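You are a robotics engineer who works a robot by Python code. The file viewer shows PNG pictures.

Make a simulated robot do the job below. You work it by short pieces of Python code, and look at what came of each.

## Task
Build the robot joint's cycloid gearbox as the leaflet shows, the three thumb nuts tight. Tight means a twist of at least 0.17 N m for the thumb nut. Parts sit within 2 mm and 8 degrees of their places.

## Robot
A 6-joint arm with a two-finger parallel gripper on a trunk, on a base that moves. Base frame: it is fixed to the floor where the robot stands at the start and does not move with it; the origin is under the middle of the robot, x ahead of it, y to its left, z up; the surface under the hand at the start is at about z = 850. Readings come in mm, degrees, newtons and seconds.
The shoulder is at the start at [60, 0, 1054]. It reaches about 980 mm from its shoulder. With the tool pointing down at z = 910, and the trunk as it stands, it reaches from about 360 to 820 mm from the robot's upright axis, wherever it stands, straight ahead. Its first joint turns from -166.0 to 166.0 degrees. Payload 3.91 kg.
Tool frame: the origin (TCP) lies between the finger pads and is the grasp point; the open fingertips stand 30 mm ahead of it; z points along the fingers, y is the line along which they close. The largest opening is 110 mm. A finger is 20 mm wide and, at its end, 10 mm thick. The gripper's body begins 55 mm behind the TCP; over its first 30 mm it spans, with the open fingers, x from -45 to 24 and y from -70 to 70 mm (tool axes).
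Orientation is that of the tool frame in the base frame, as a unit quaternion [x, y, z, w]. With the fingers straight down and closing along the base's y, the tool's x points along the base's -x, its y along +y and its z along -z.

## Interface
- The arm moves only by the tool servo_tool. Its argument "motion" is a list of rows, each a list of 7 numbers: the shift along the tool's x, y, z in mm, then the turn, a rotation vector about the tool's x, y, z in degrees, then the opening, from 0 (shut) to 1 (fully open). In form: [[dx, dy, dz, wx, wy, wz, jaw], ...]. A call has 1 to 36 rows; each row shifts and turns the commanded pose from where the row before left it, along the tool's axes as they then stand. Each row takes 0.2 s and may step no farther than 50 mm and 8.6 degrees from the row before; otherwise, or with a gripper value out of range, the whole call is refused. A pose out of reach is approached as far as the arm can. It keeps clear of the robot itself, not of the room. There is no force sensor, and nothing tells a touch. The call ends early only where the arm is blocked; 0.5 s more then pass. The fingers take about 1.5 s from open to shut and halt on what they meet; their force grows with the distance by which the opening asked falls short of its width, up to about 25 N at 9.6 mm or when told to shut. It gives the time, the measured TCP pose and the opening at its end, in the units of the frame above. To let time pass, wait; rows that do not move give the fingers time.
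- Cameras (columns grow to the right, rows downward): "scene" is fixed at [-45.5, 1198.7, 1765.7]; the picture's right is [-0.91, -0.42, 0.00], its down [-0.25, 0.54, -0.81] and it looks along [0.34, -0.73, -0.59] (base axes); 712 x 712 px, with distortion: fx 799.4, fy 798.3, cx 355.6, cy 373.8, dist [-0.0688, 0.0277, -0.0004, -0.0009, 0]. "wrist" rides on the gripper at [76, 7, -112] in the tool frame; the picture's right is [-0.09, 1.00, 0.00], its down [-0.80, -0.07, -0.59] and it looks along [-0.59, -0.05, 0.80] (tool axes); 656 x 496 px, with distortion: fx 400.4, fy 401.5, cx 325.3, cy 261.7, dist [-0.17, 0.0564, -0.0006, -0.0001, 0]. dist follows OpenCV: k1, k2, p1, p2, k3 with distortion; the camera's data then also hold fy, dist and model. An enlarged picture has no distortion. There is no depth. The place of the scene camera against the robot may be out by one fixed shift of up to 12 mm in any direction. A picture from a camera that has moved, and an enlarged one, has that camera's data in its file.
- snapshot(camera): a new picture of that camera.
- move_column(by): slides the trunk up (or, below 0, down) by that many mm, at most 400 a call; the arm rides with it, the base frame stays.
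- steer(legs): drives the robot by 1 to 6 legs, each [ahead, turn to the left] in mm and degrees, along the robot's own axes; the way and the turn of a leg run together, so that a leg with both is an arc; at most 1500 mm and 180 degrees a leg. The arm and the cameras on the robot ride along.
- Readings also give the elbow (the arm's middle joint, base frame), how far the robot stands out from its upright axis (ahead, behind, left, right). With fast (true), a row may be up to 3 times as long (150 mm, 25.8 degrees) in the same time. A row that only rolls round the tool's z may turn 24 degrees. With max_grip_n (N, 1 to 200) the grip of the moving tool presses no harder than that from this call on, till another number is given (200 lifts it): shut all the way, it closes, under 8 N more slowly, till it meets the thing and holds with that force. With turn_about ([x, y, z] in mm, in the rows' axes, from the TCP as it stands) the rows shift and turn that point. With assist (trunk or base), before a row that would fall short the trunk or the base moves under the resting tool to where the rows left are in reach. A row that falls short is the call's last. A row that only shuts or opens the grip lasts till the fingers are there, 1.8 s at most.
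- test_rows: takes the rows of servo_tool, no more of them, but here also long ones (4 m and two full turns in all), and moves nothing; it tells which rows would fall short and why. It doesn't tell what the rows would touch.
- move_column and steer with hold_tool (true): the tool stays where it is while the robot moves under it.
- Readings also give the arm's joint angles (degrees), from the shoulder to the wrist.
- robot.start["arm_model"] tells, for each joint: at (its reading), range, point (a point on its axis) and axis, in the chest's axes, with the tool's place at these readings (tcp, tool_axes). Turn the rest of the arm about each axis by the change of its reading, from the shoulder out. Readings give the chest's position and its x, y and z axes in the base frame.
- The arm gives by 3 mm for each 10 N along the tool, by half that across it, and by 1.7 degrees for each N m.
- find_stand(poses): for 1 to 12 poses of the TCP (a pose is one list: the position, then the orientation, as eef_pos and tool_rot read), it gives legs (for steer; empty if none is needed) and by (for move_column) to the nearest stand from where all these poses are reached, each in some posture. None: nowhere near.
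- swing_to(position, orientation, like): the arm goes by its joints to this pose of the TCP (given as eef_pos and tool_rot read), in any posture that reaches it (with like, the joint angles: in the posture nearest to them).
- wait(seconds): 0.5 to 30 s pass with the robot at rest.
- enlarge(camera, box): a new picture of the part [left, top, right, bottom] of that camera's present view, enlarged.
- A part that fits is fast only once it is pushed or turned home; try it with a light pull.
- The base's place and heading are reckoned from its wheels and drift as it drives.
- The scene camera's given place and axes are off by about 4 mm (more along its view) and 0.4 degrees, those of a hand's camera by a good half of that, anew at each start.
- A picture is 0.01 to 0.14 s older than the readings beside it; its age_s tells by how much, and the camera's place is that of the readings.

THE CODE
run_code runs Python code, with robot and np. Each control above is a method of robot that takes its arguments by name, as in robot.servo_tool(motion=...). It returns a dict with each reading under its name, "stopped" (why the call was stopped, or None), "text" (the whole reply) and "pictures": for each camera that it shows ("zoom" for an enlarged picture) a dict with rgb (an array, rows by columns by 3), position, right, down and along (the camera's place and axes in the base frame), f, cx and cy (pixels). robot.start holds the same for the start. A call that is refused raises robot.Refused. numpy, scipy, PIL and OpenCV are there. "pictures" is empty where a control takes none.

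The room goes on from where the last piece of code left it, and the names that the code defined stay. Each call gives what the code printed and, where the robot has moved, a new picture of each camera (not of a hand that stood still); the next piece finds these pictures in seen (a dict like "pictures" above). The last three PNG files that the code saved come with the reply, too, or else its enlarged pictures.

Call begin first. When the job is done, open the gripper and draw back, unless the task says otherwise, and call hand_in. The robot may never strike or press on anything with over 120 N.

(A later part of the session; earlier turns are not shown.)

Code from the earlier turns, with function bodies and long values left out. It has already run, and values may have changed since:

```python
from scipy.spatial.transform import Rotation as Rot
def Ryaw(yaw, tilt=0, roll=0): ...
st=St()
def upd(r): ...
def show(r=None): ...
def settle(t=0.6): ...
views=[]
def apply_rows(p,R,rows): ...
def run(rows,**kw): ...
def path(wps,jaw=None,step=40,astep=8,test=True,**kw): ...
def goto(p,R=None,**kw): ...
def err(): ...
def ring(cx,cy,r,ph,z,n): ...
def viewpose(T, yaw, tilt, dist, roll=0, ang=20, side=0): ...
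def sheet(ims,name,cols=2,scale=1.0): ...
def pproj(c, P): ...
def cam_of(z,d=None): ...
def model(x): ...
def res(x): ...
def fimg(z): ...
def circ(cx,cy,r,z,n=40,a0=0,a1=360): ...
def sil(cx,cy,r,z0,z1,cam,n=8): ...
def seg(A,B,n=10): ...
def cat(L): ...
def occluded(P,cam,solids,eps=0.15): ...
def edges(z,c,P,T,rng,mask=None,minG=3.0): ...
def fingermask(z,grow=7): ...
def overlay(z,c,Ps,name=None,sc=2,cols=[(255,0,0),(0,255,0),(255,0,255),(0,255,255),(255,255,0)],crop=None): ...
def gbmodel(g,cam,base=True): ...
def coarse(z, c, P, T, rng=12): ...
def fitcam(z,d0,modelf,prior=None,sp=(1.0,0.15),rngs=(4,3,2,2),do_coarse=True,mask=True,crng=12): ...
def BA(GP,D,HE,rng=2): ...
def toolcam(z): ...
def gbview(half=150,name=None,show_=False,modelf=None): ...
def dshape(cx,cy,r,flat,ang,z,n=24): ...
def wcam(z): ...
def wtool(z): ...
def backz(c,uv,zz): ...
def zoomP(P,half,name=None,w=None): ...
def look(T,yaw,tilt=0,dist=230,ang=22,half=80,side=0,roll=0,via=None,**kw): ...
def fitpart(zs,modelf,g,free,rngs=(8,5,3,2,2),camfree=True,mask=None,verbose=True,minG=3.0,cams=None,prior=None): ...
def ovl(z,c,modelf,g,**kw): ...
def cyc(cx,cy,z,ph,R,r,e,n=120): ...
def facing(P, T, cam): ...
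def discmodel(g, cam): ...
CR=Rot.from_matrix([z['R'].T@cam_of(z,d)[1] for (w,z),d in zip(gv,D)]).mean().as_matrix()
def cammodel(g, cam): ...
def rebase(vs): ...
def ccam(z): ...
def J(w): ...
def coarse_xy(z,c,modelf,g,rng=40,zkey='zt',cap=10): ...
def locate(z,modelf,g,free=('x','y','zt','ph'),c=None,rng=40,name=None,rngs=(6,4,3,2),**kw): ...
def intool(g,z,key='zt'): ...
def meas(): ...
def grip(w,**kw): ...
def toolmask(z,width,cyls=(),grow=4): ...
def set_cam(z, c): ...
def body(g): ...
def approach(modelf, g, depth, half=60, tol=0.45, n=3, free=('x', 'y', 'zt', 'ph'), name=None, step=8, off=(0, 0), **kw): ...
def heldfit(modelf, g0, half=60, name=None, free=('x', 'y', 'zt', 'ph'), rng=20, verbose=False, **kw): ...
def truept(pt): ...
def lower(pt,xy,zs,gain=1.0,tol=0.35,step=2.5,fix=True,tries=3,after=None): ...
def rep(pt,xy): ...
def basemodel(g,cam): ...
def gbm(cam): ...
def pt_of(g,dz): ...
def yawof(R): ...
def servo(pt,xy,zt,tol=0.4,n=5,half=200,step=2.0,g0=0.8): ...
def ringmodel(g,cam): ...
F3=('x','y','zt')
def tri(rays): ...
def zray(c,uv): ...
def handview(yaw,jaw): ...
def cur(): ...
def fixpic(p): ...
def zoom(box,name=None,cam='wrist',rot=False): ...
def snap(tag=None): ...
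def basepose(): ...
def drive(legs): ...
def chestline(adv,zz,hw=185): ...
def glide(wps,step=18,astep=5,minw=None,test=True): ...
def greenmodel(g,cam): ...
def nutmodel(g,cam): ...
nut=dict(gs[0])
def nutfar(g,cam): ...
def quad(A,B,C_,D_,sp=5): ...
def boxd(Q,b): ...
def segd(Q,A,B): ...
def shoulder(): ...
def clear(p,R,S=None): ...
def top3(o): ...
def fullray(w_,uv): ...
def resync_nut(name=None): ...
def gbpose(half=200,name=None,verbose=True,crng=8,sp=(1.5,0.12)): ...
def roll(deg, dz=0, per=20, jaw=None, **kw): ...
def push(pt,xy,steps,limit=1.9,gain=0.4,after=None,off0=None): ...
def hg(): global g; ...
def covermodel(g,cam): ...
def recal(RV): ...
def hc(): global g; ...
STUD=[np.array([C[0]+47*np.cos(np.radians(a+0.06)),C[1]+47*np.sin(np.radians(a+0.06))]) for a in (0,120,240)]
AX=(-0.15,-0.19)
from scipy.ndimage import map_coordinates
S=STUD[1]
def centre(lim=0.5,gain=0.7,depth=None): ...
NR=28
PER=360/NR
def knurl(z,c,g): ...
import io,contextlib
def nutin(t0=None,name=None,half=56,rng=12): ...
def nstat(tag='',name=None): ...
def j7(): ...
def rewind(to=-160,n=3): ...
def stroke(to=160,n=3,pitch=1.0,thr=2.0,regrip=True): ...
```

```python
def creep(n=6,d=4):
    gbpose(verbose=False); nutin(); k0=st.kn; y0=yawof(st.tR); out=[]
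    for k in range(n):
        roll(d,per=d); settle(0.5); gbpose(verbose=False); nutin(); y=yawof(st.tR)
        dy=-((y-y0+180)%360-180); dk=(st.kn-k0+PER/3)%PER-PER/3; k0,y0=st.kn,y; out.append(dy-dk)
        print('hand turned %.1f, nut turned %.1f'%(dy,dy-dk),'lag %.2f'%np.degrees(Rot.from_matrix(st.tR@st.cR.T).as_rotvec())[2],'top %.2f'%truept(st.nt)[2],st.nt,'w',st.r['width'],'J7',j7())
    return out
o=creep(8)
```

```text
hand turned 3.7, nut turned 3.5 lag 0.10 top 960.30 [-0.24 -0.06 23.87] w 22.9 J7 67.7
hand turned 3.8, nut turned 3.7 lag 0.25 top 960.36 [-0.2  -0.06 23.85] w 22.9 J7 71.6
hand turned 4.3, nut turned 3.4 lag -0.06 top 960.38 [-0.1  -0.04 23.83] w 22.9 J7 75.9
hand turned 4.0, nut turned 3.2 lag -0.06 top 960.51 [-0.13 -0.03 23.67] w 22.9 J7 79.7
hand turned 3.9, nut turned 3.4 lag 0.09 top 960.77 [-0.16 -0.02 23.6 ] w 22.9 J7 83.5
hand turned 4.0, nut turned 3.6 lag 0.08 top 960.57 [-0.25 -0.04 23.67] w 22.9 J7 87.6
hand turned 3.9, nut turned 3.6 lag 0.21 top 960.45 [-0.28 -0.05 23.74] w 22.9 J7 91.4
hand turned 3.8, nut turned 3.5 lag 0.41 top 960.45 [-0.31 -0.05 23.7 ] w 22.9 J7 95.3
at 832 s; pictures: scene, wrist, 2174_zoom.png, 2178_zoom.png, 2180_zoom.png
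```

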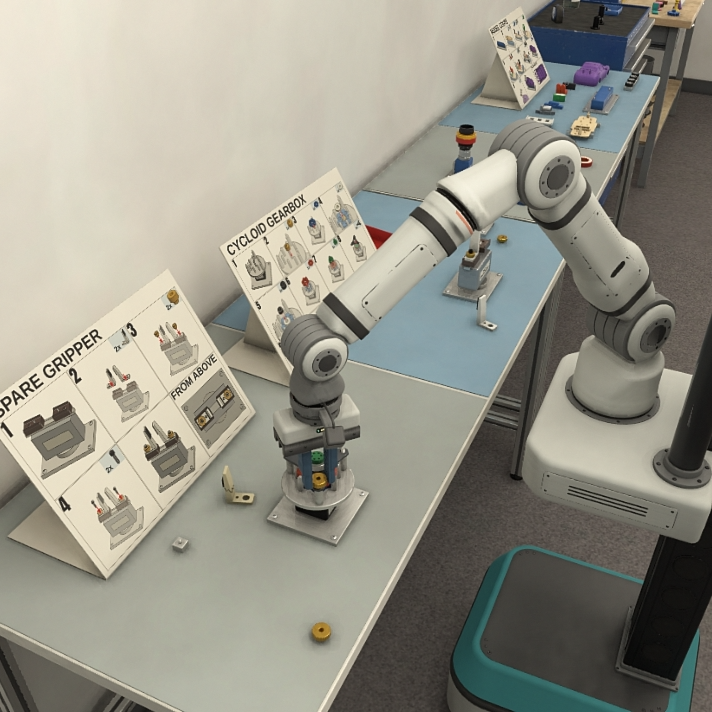

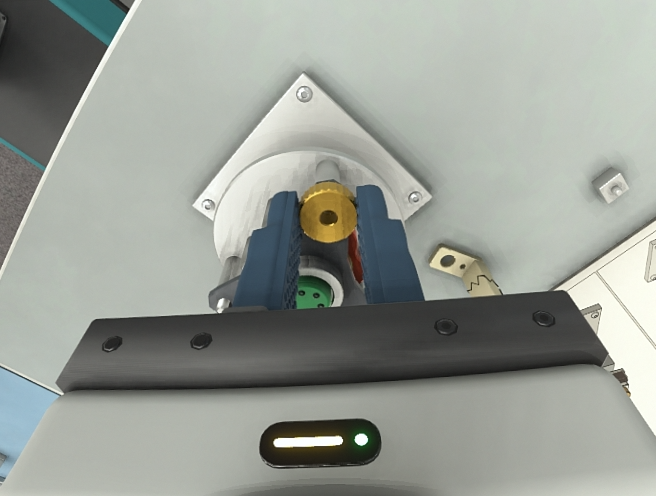

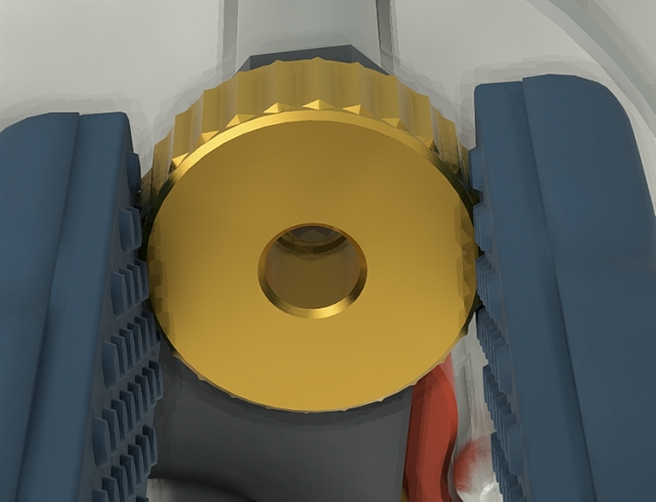

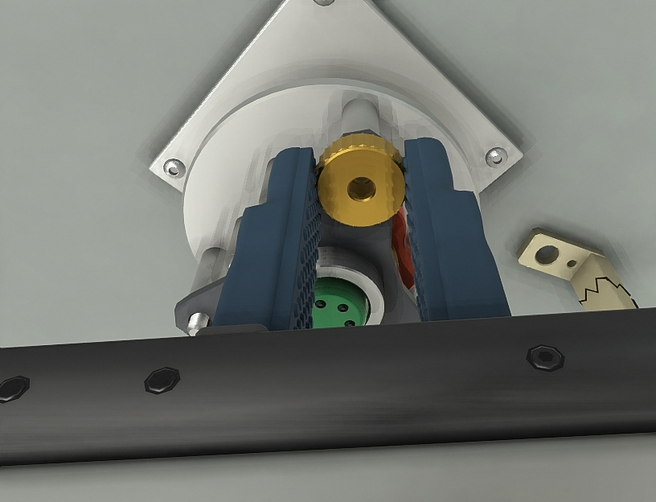

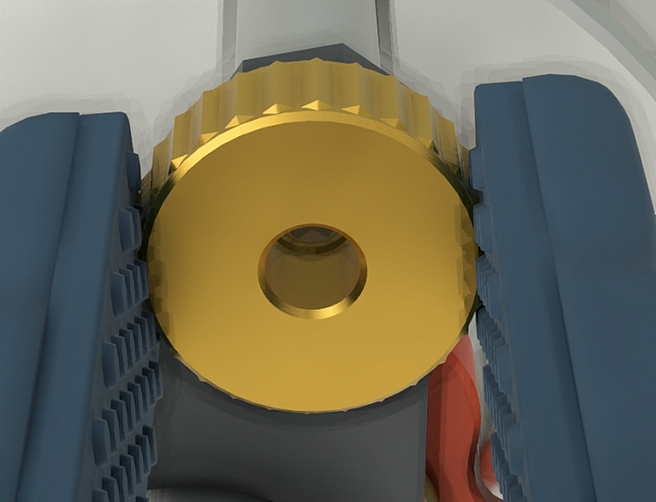

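```python
o=creep(8)
```

```text
hand turned 4.3, nut turned 4.1 lag 0.13 top 960.54 [-0.23 -0.04 23.58] w 22.9 J7 99.4
hand turned 3.9, nut turned 3.4 lag 0.23 top 960.27 [-0.28 -0.09 23.78] w 22.9 J7 103.5
hand turned 4.4, nut turned 0.7 lag -0.13 top 960.49 [ 0.46 -0.06 23.66] w 23.2 J7 107.7
hand turned 3.9, nut turned 0.4 lag -0.05 top 960.39 [ 0.4  -0.07 23.95] w 23.1 J7 111.7
hand turned 3.9, nut turned 0.2 lag 0.03 top 960.29 [ 0.35 -0.07 24.12] w 23.4 J7 115.6
hand turned 4.0, nut turned 0.3 lag 0.03 top 960.34 [ 0.31 -0.08 24.24] w 23.6 J7 119.6
hand turned 4.1, nut turned 0.0 lag -0.06 top 960.23 [ 0.27 -0.05 24.38] w 23.2 J7 123.7
hand turned 3.7, nut turned -0.1 lag 0.21 top 960.35 [ 0.22 -0.07 24.58] w 23.1 J7 127.5
at 841 s; pictures: scene, wrist, 2227_zoom.png, 2231_zoom.png, 2233_zoom.png
```

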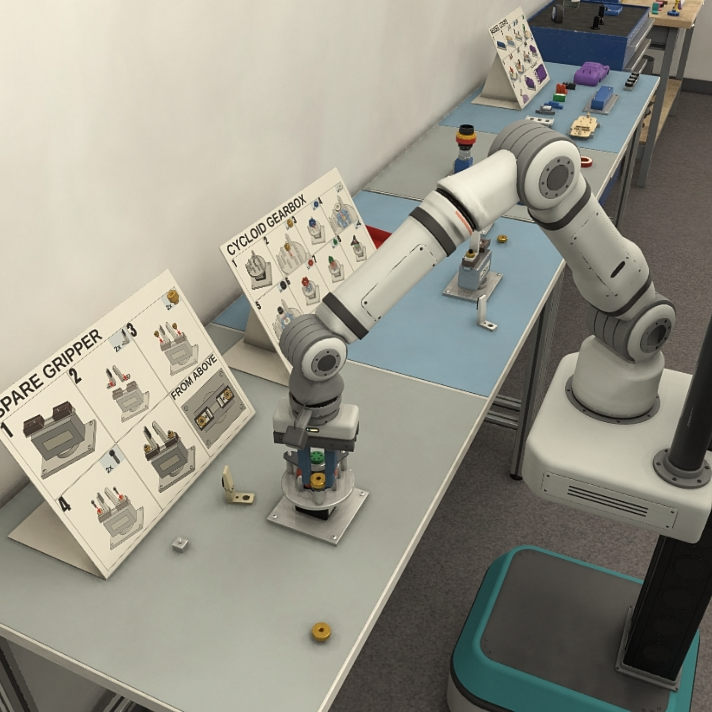

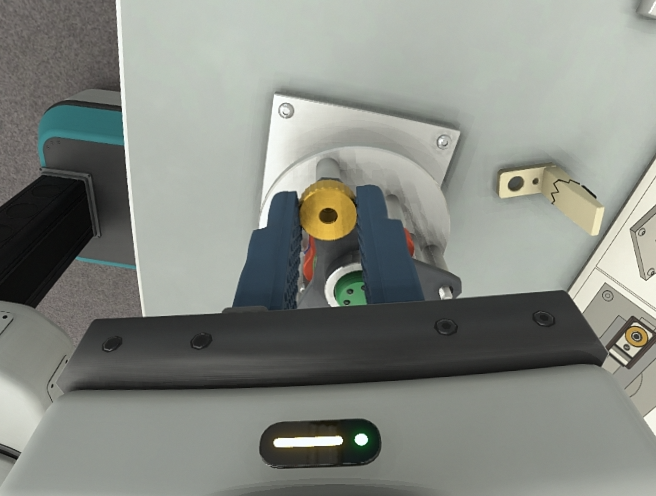

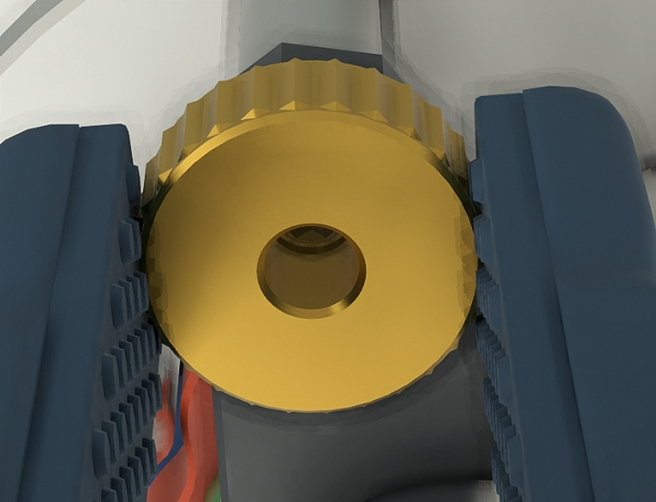

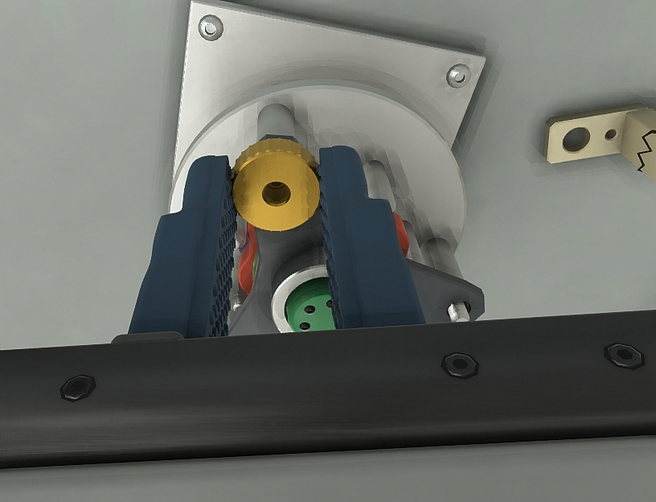

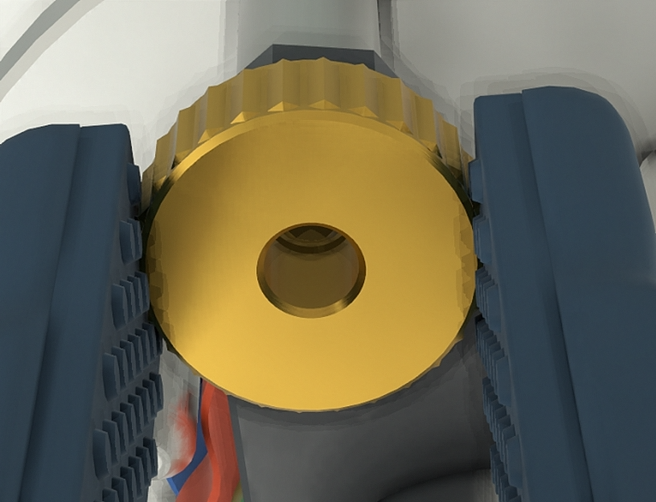

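```python
def lag(n=2):
    v=[]
    for k in range(n):
        gbpose(verbose=False); v.append(np.degrees(Rot.from_matrix(st.tR@st.cR.T).as_rotvec())[2])
    q=Rot.from_quat(st.r['tool_rot']).as_matrix()
    return np.round(v,3), round(yawof(st.dM@q)-yawof(st.cR),2), st.r['joint angles']
print('gripped',lag()); nutin(); print(st.kn)
grip(31); settle(0.6)
print('open',lag()); nutin(); print(st.kn, st.nt)
```

```text
gripped (array([0.21, 0.21]), np.float64(0.19), [-52.7, 33.8, 0.0, 91.8, 0.0, 54.3, 127.5])
4.23271614766513
open (array([-0.32, -0.32]), np.float64(-0.31), [-52.6, 33.7, 0.0, 92.0, 0.0, 54.3, 128.0])
4.7386414996509325 [ 1.23  0.45 25.16]
at 843 s; pictures: scene, wrist, 2244_zoom.png, 2246_zoom.png, 2248_zoom.png
```

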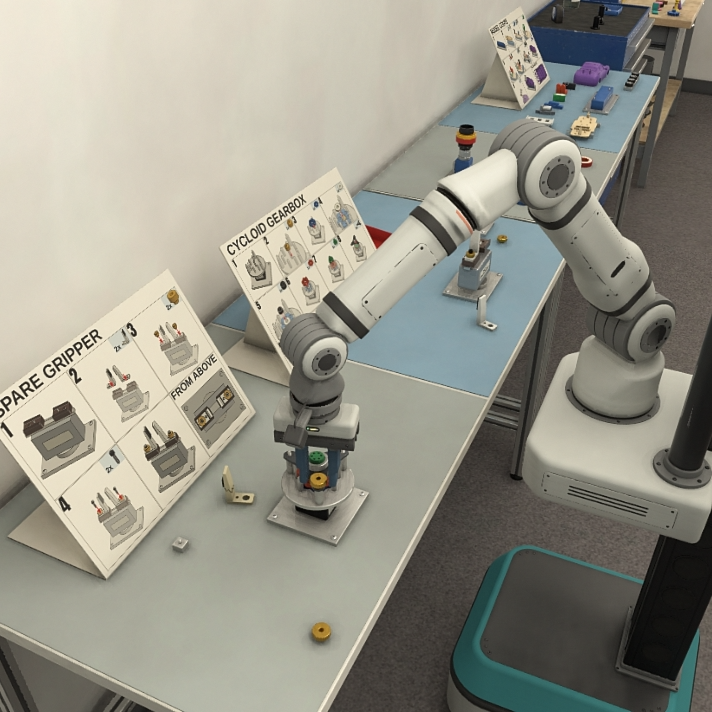

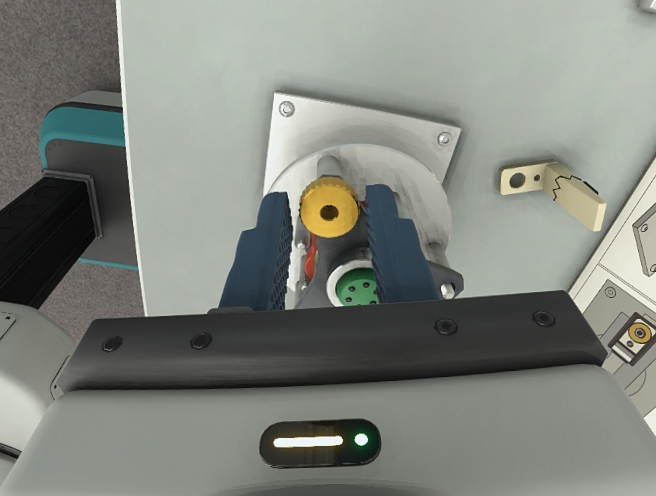

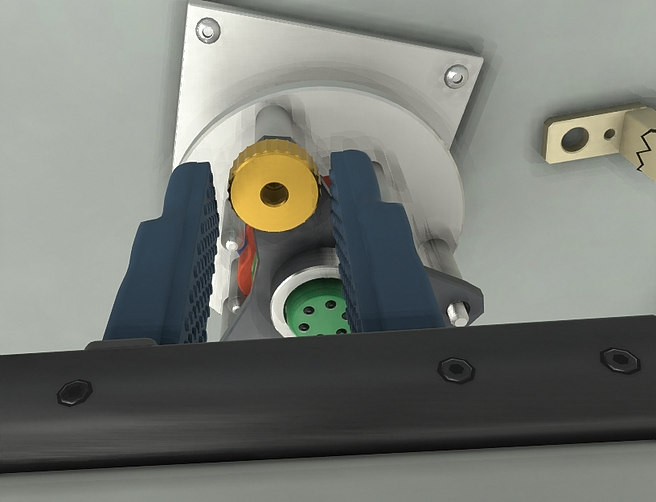

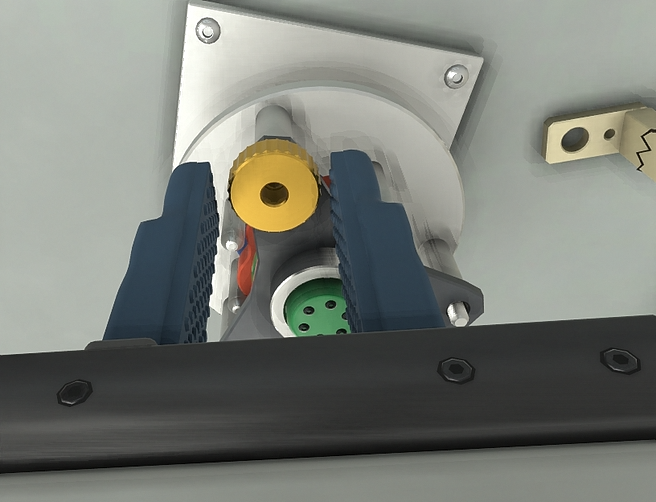

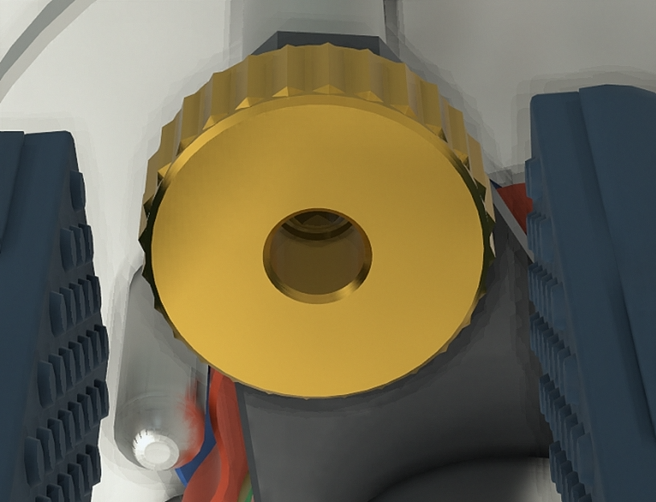

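```python
nstat(); centre(0.5,depth=22.3); centre(0.6,depth=22.3)
grip(0); settle(0.5); nstat('grip')
o=creep(4,3)
a=lag(1); grip(31); settle(0.6); b=lag(1); print(a,b,'twist ~%.2f N m'%((a[0][0]-b[0][0])/1.7)); nstat('open')
```

```text
top [  0.13   0.18 960.38] in tool [ 1.22  0.44 25.15] kn 4.7 (0.08) tool-cmd [ 0.88 -1.54  5.12] rot -0.32 J7 128.0 w 31.1
  centred top [  0.48   1.93 955.15] in tool [ 1.52  0.23 26.74] kn 6.4 (0.00) tool-cmd [ 1.33 -1.08  3.47] rot -0.29 J7 128.0 w 31.1
  centred top [ -0.22   2.45 951.57] in tool [ 0.64 -0.57 26.42] kn 6.4 (0.00) tool-cmd [ 1.21 -0.73  2.68] rot -0.29 J7 128.1 w 31.1
grip top [ -1.28   0.73 949.94] in tool [-0.8  -1.19 27.89] kn 6.4 (0.00) tool-cmd [ 0.4  -0.85  2.52] rot -0.30 J7 128.1 w 23.1
hand turned 2.6, nut turned 2.6 lag 0.05 top 950.91 [-1.67  0.26 26.85] w 23.1 J7 130.6
hand turned 2.8, nut turned 2.8 lag 0.24 top 953.97 [ 0.18  0.07 23.95] w 23.2 J7 133.3
hand turned 3.2, nut turned 3.2 lag 0.08 top 953.88 [ 0.3   0.3  24.13] w 23.2 J7 136.6
hand turned 2.8, nut turned 2.8 lag 0.24 top 953.69 [ 0.17 -0.05 24.32] w 23.2 J7 139.4
(array([0.25]), np.float64(0.15), [-52.7, 34.5, 0.0, 91.8, 0.3, 53.8, 139.4]) (array([-0.28]), np.float64(-0.26), [-52.7, 34.3, 0.0, 91.8, 0.0, 53.5, 140.2]) twist ~0.31 N m
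open top [  0.1    2.05 954.48] in tool [ 0.22 -0.92 25.1 ] kn 6.4 (0.00) tool-cmd [ 1.63 -0.9   4.27] rot -0.28 J7 140.2 w 31.4
at 853 s; pictures: scene, wrist, 2307_zoom.png, 2309_zoom.png, 2311_zoom.png
```

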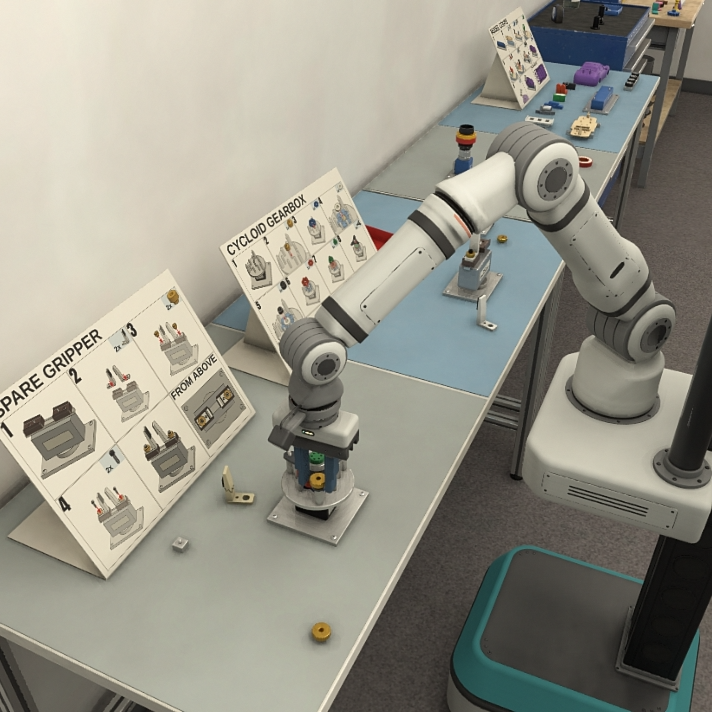

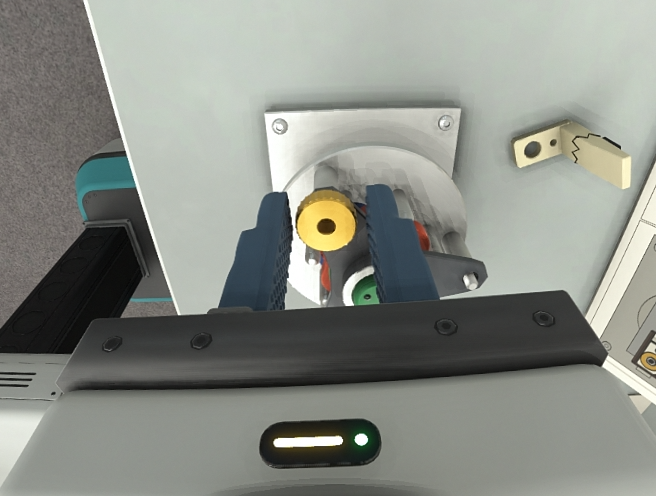

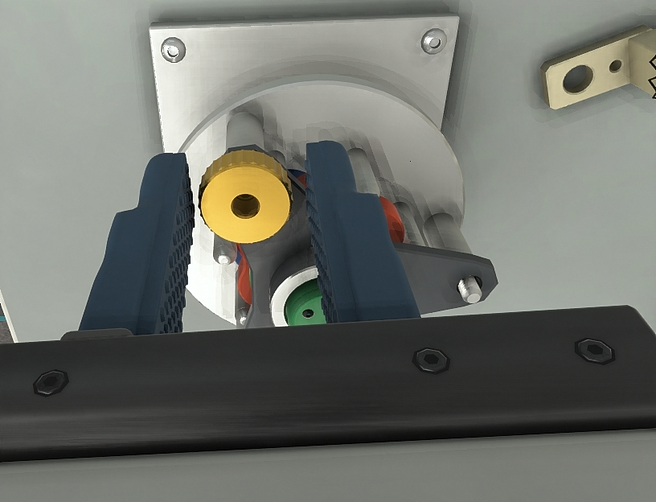

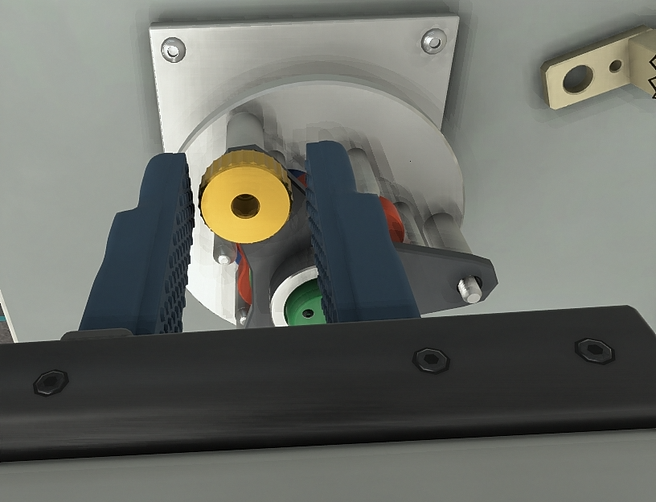

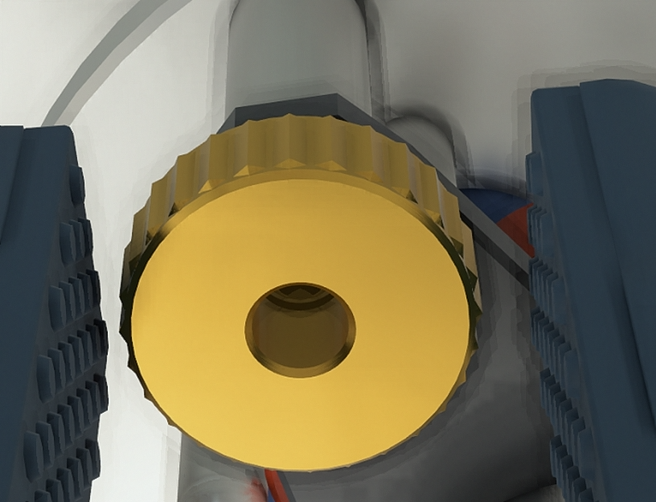

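```python
def nstat(tag='',name=None,held=False):
    gbpose(verbose=False)
    t0=st.nt if held else st.tR.T@(np.array([S[0],S[1],st.ztop])-st.tp)
    t,k,a=nutin(t0,name=name)
    q=truept(t)-[S[0],S[1],0]; st.q=q
    print(tag,'top',q,'in tool',t,'kn %.1f (%.2f)'%(k,a),'tool-cmd',st.tp-st.cp,'rot %.2f'%np.degrees(Rot.from_matrix(st.tR@st.cR.T).as_rotvec())[2],'J7',st.r['joint angles'][6],'w',st.r['width'])
    if not held and (np.hypot(q[0],q[1])>1.2 or abs(q[2]-st.ztop)>1.5 or a<0.04): raise RuntimeError('nut fit doubtful')
    st.ztop=q[2]
    return q
st.ztop=960.3
nstat('now',name='n.png')
goto(st.cp+[0,0,14],step=4); settle(0.5); st.cyls=[]
st.stack=st.stack+[(S[0],S[1],13,952,960.5),(S[0],S[1],7,946,952.5)]
nstat('up')
goto(st.cp+[0,0,20],step=8)
roll(53-j7(),per=20); settle(0.7); gbpose(name='gb.png'); show(); recal([views[-1]])
```

```text
now top [  0.09   0.17 960.3 ] in tool [-1.63 -1.   19.26] kn 11.4 (0.07) tool-cmd [ 1.63 -0.89  4.26] rot -0.28 J7 140.2 w 31.4
up top [  0.15   0.23 960.41] in tool [-0.55 -0.46 33.18] kn 11.5 (0.09) tool-cmd [ 1.18 -2.    4.29] rot -0.33 J7 140.2 w 31.4
pnp res 0.18 n 236 tool [ 360.56  464.68 1012.78] tool-cmd [ 0.82 -1.89  3.47] rot-cmd [ 0.43  0.24 -0.19]
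t 857.4 pos [ 359.   466.9 1011.6] yaw 0.23 z [-0.004, 0.008, -1.0] w 31.4 J [-52.6, 32.0, 0.0, 90.2, 0.5, 57.6, 52.4] stopped None
read [-0.04  0.02 -0.01] [-0.58  0.08  0.  ] cmd [ 0.43  0.24 -0.19] [ 0.82 -1.89  3.47]
at 857 s; pictures: scene, wrist, n.png, gb.png
```

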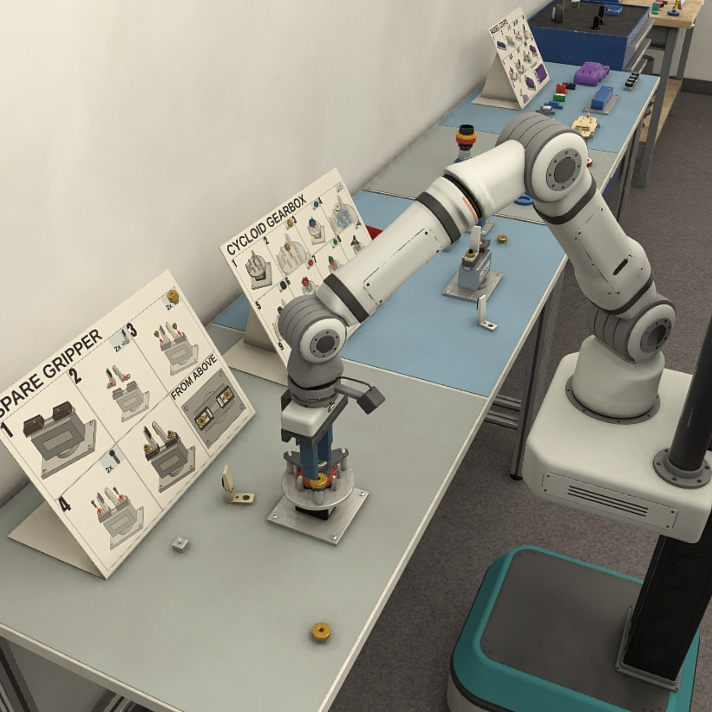

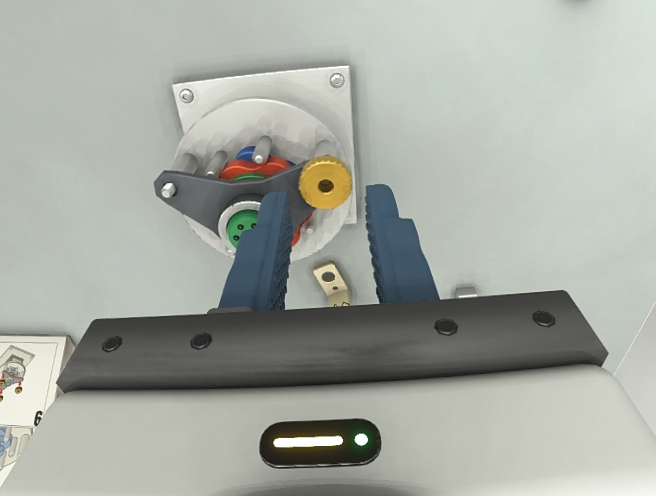

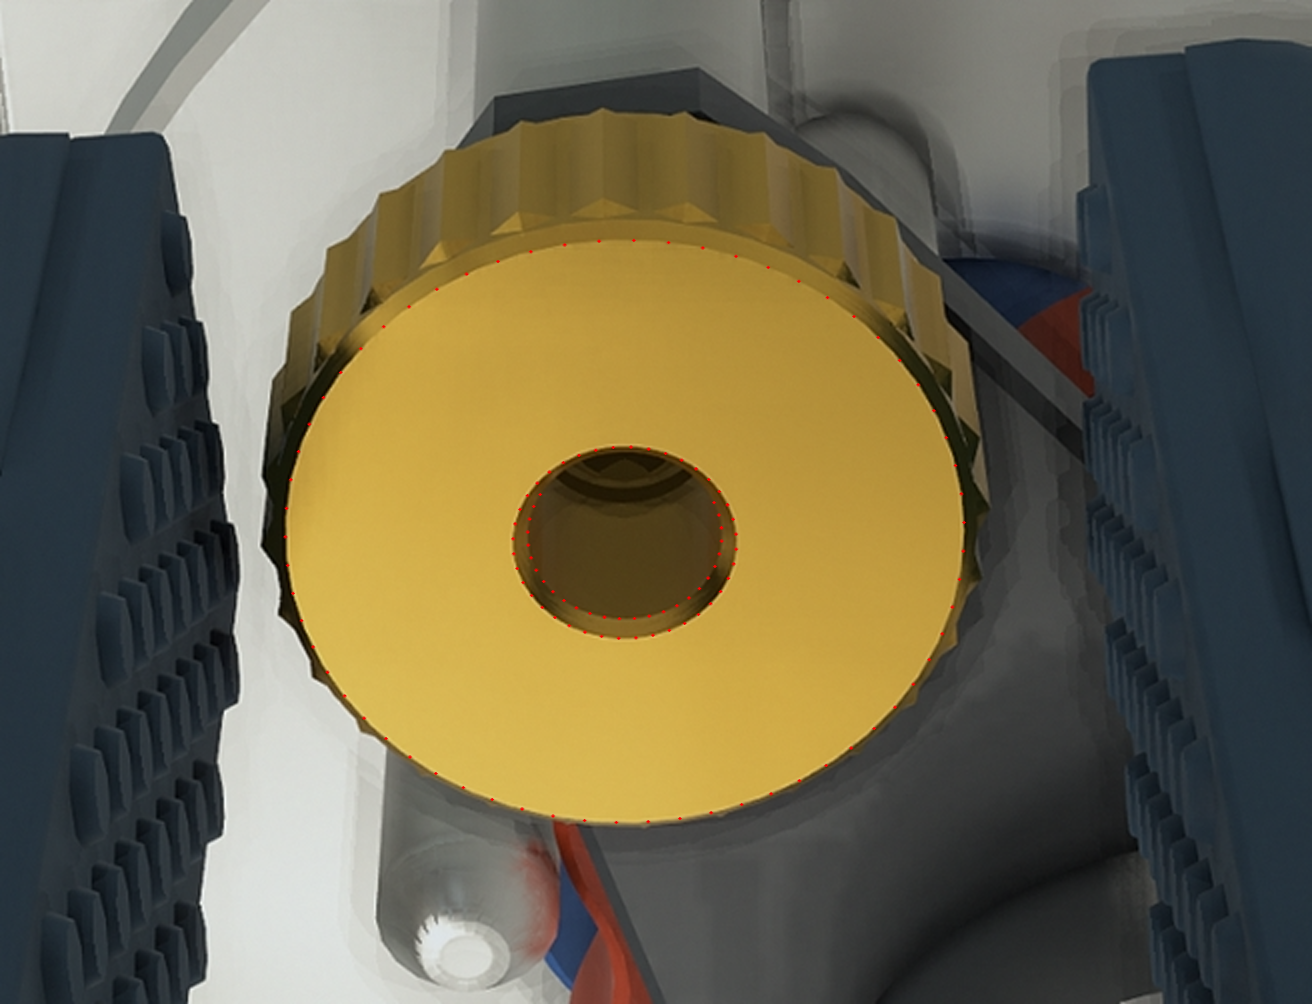

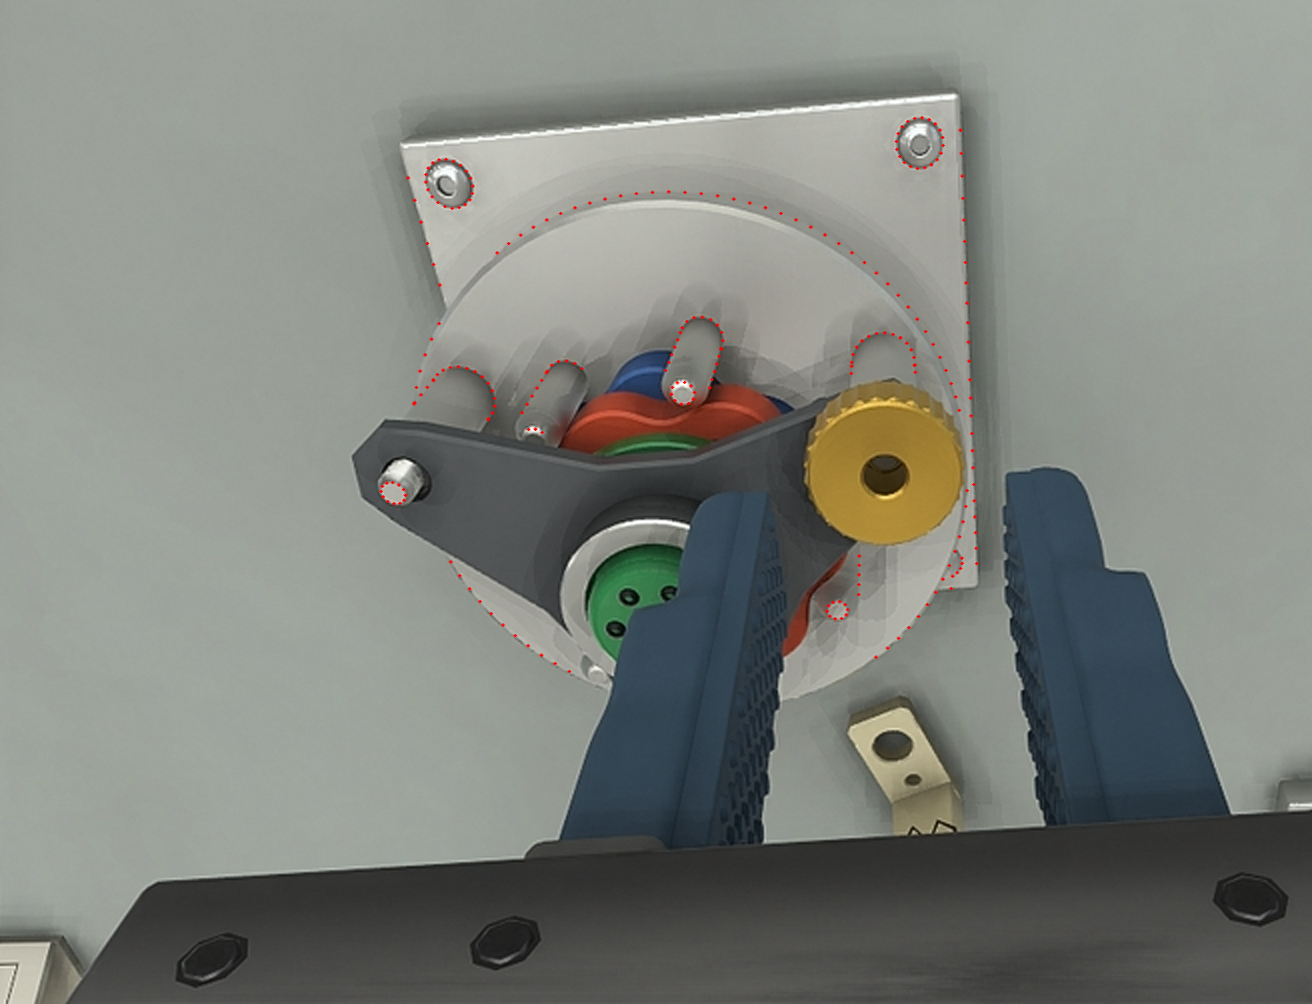

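```python
R_=Ryaw(0)
glide([([335,520,1012],R_),([280,620,985],R_),([272.5,632,930],R_)],step=25)
grip(40); settle(0.6); show()
snap(); g=dict(nut)
z=zoomP(body(g),70); g=locate(z,nutmodel,g,free=('x','y')); print(g)
g,z=approach(nutmodel,g,34,free=F3,n=1,off=AX)
g,z=approach(nutmodel,g,21.5,free=F3,n=3,off=AX,step=4,name='n.png',tol=0.45); show(); print(g)
```

```text
t 862.0 pos [271.3 634.5 928.7] yaw -0.23 z [0.002, -0.002, -1.0] w 40.4 J [-67.2, 52.1, 0.0, 66.6, 0.0, 61.4, 67.8] stopped None
{'x': 271.97, 'y': 631.75} res [0.32] [124] ds 
{'x': 271.97412152246227, 'y': 631.7512199347434, 'zt': 862.1, 'ph': 0, 'r': 11.77, 'rh': 3.38, 'c2': 0.49652353629007495}
{'x': 271.98, 'y': 634.05, 'zt': 862.94} res [0.12] [119] ds 
 off by [-0.01  2.3  -0.84]
{'x': 272.52, 'y': 632.36, 'zt': 863.58} res [0.13] [124] ds 
 off by [-0.53 -1.69 -0.64]
{'x': 272.1, 'y': 632.4, 'zt': 863.55} res [0.11] [124] ds 
 off by [0.42 0.04 0.03]
t 867.0 pos [271.2 633.9 884.1] yaw -0.23 z [0.002, -0.002, -1.0] w 40.4 J [-67.2, 55.4, 0.0, 67.7, 0.0, 57.0, 67.8] stopped None
{'x': 272.09762600454553, 'y': 632.3960947831843, 'zt': 863.5525801046728, 'ph': 0, 'r': 11.77, 'rh': 3.38, 'c2': 0.49652353629007495}
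at 867 s; pictures: scene, wrist, n.png
```

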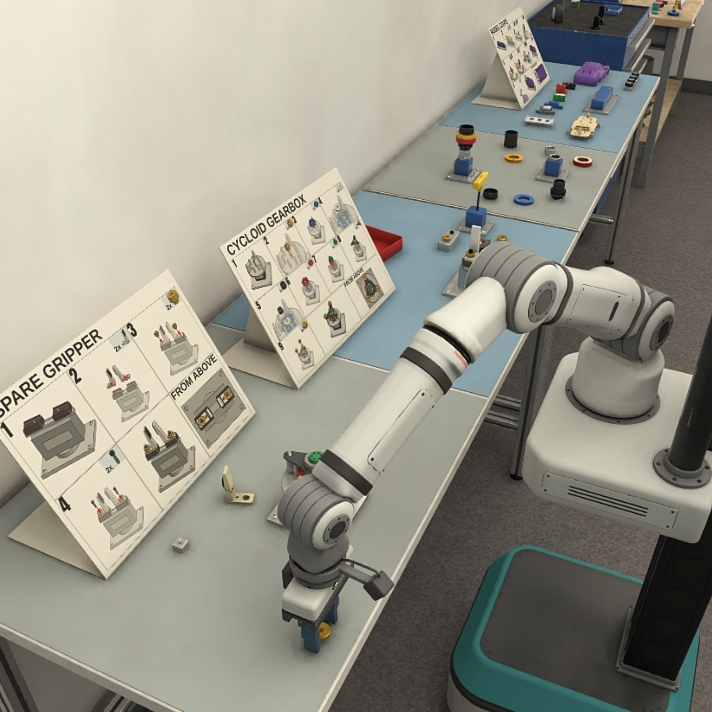

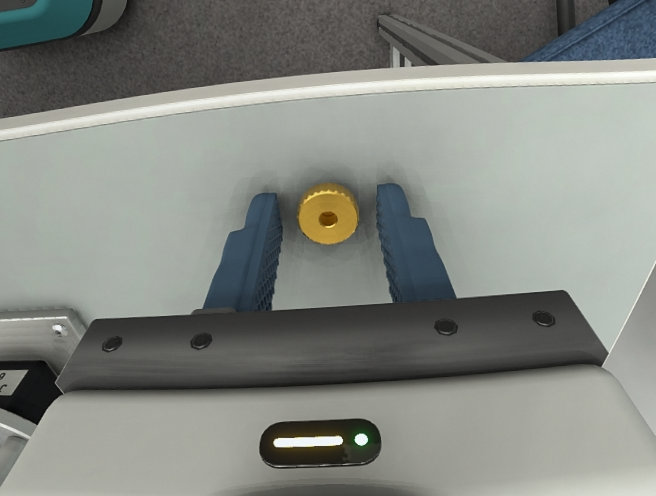

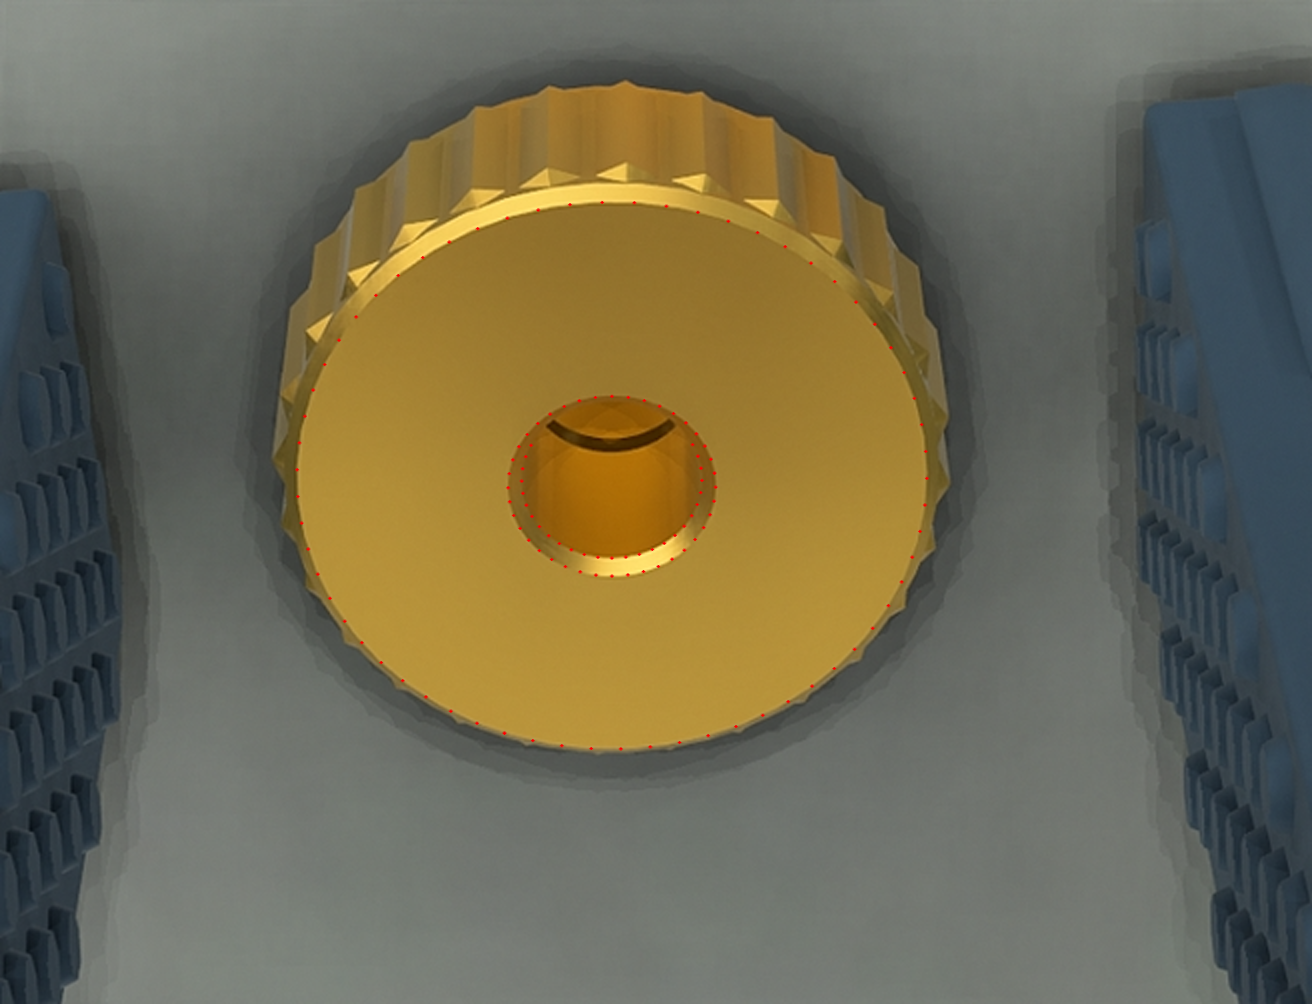

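```python
g['pose']=(st.cp.copy(),st.cR.copy())
grip(28); grip(0); settle(0.5); show()
goto(st.cp+[0,0,15],step=3); settle(0.6)
g=heldfit(nutmodel,g,free=F3,name='n.png'); st.nt=pt_of(g,0)
def setcyl(): st.cyls=[(st.nt[0],st.nt[1],13.5,st.nt[2]-0.5,st.nt[2]+8.5),(st.nt[0],st.nt[1],8,st.nt[2]+8,st.nt[2]+14.5)]
setcyl()
assert st.r['width']>22 and abs(st.nt[0])<1
S=STUD[0]; R_=Ryaw(0)
glide([([275,628,985],R_),([330,540,1018],R_),([S[0],S[1],1012],R_)],step=14,minw=21)
settle(0.6); show(); gbpose(); print(nutin())
roll(-160-j7(),per=14); settle(0.6); gbpose(name='gb.png'); print(nutin()); pt=st.nt+[0,0,14]; rep(pt,S)
```

```text
t 868.7 pos [269.9 633.6 885.8] yaw -0.23 z [0.002, -0.002, -1.0] w 23.3 J [-67.3, 55.3, 0.0, 67.8, 0.0, 57.0, 67.9] stopped None
held: in tool [-0.62 -0.08 21.87] moved [-0.89  0.07  0.34] turned 0.00 w 23.3
t 877.5 pos [ 428.7  424.6 1013.4] yaw -0.34 z [0.004, -0.008, -1.0] w 23.3 J [-45.1, 34.0, 0.0, 86.6, -0.5, 59.5, 45.9] stopped None
pnp res 0.31 n 131 tool [ 430.43  423.85 1013.  ] tool-cmd [-0.55  0.58  1.  ] rot-cmd [-0.46 -0.19 -0.16]
(array([-0.64, -0.08, 21.91]), np.float64(5.791991253032904), np.float64(0.07596787023254896))
pnp res 0.16 n 185 tool [ 431.41  424.15 1013.15] tool-cmd [0.43 0.88 1.15] rot-cmd [-0.18 -0.31  0.03]
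(array([-0.64, -0.09, 21.91]), np.float64(5.7859285851053714), np.float64(0.06603787901986098))
at [  0.01   0.56 977.24] tool-cmd [0.43 0.88 1.15] [-45.0, 34.0, 0.0, 86.6, -0.3, 59.3, -160.3]
at 881 s; pictures: scene, wrist, n.png, gb.png
```

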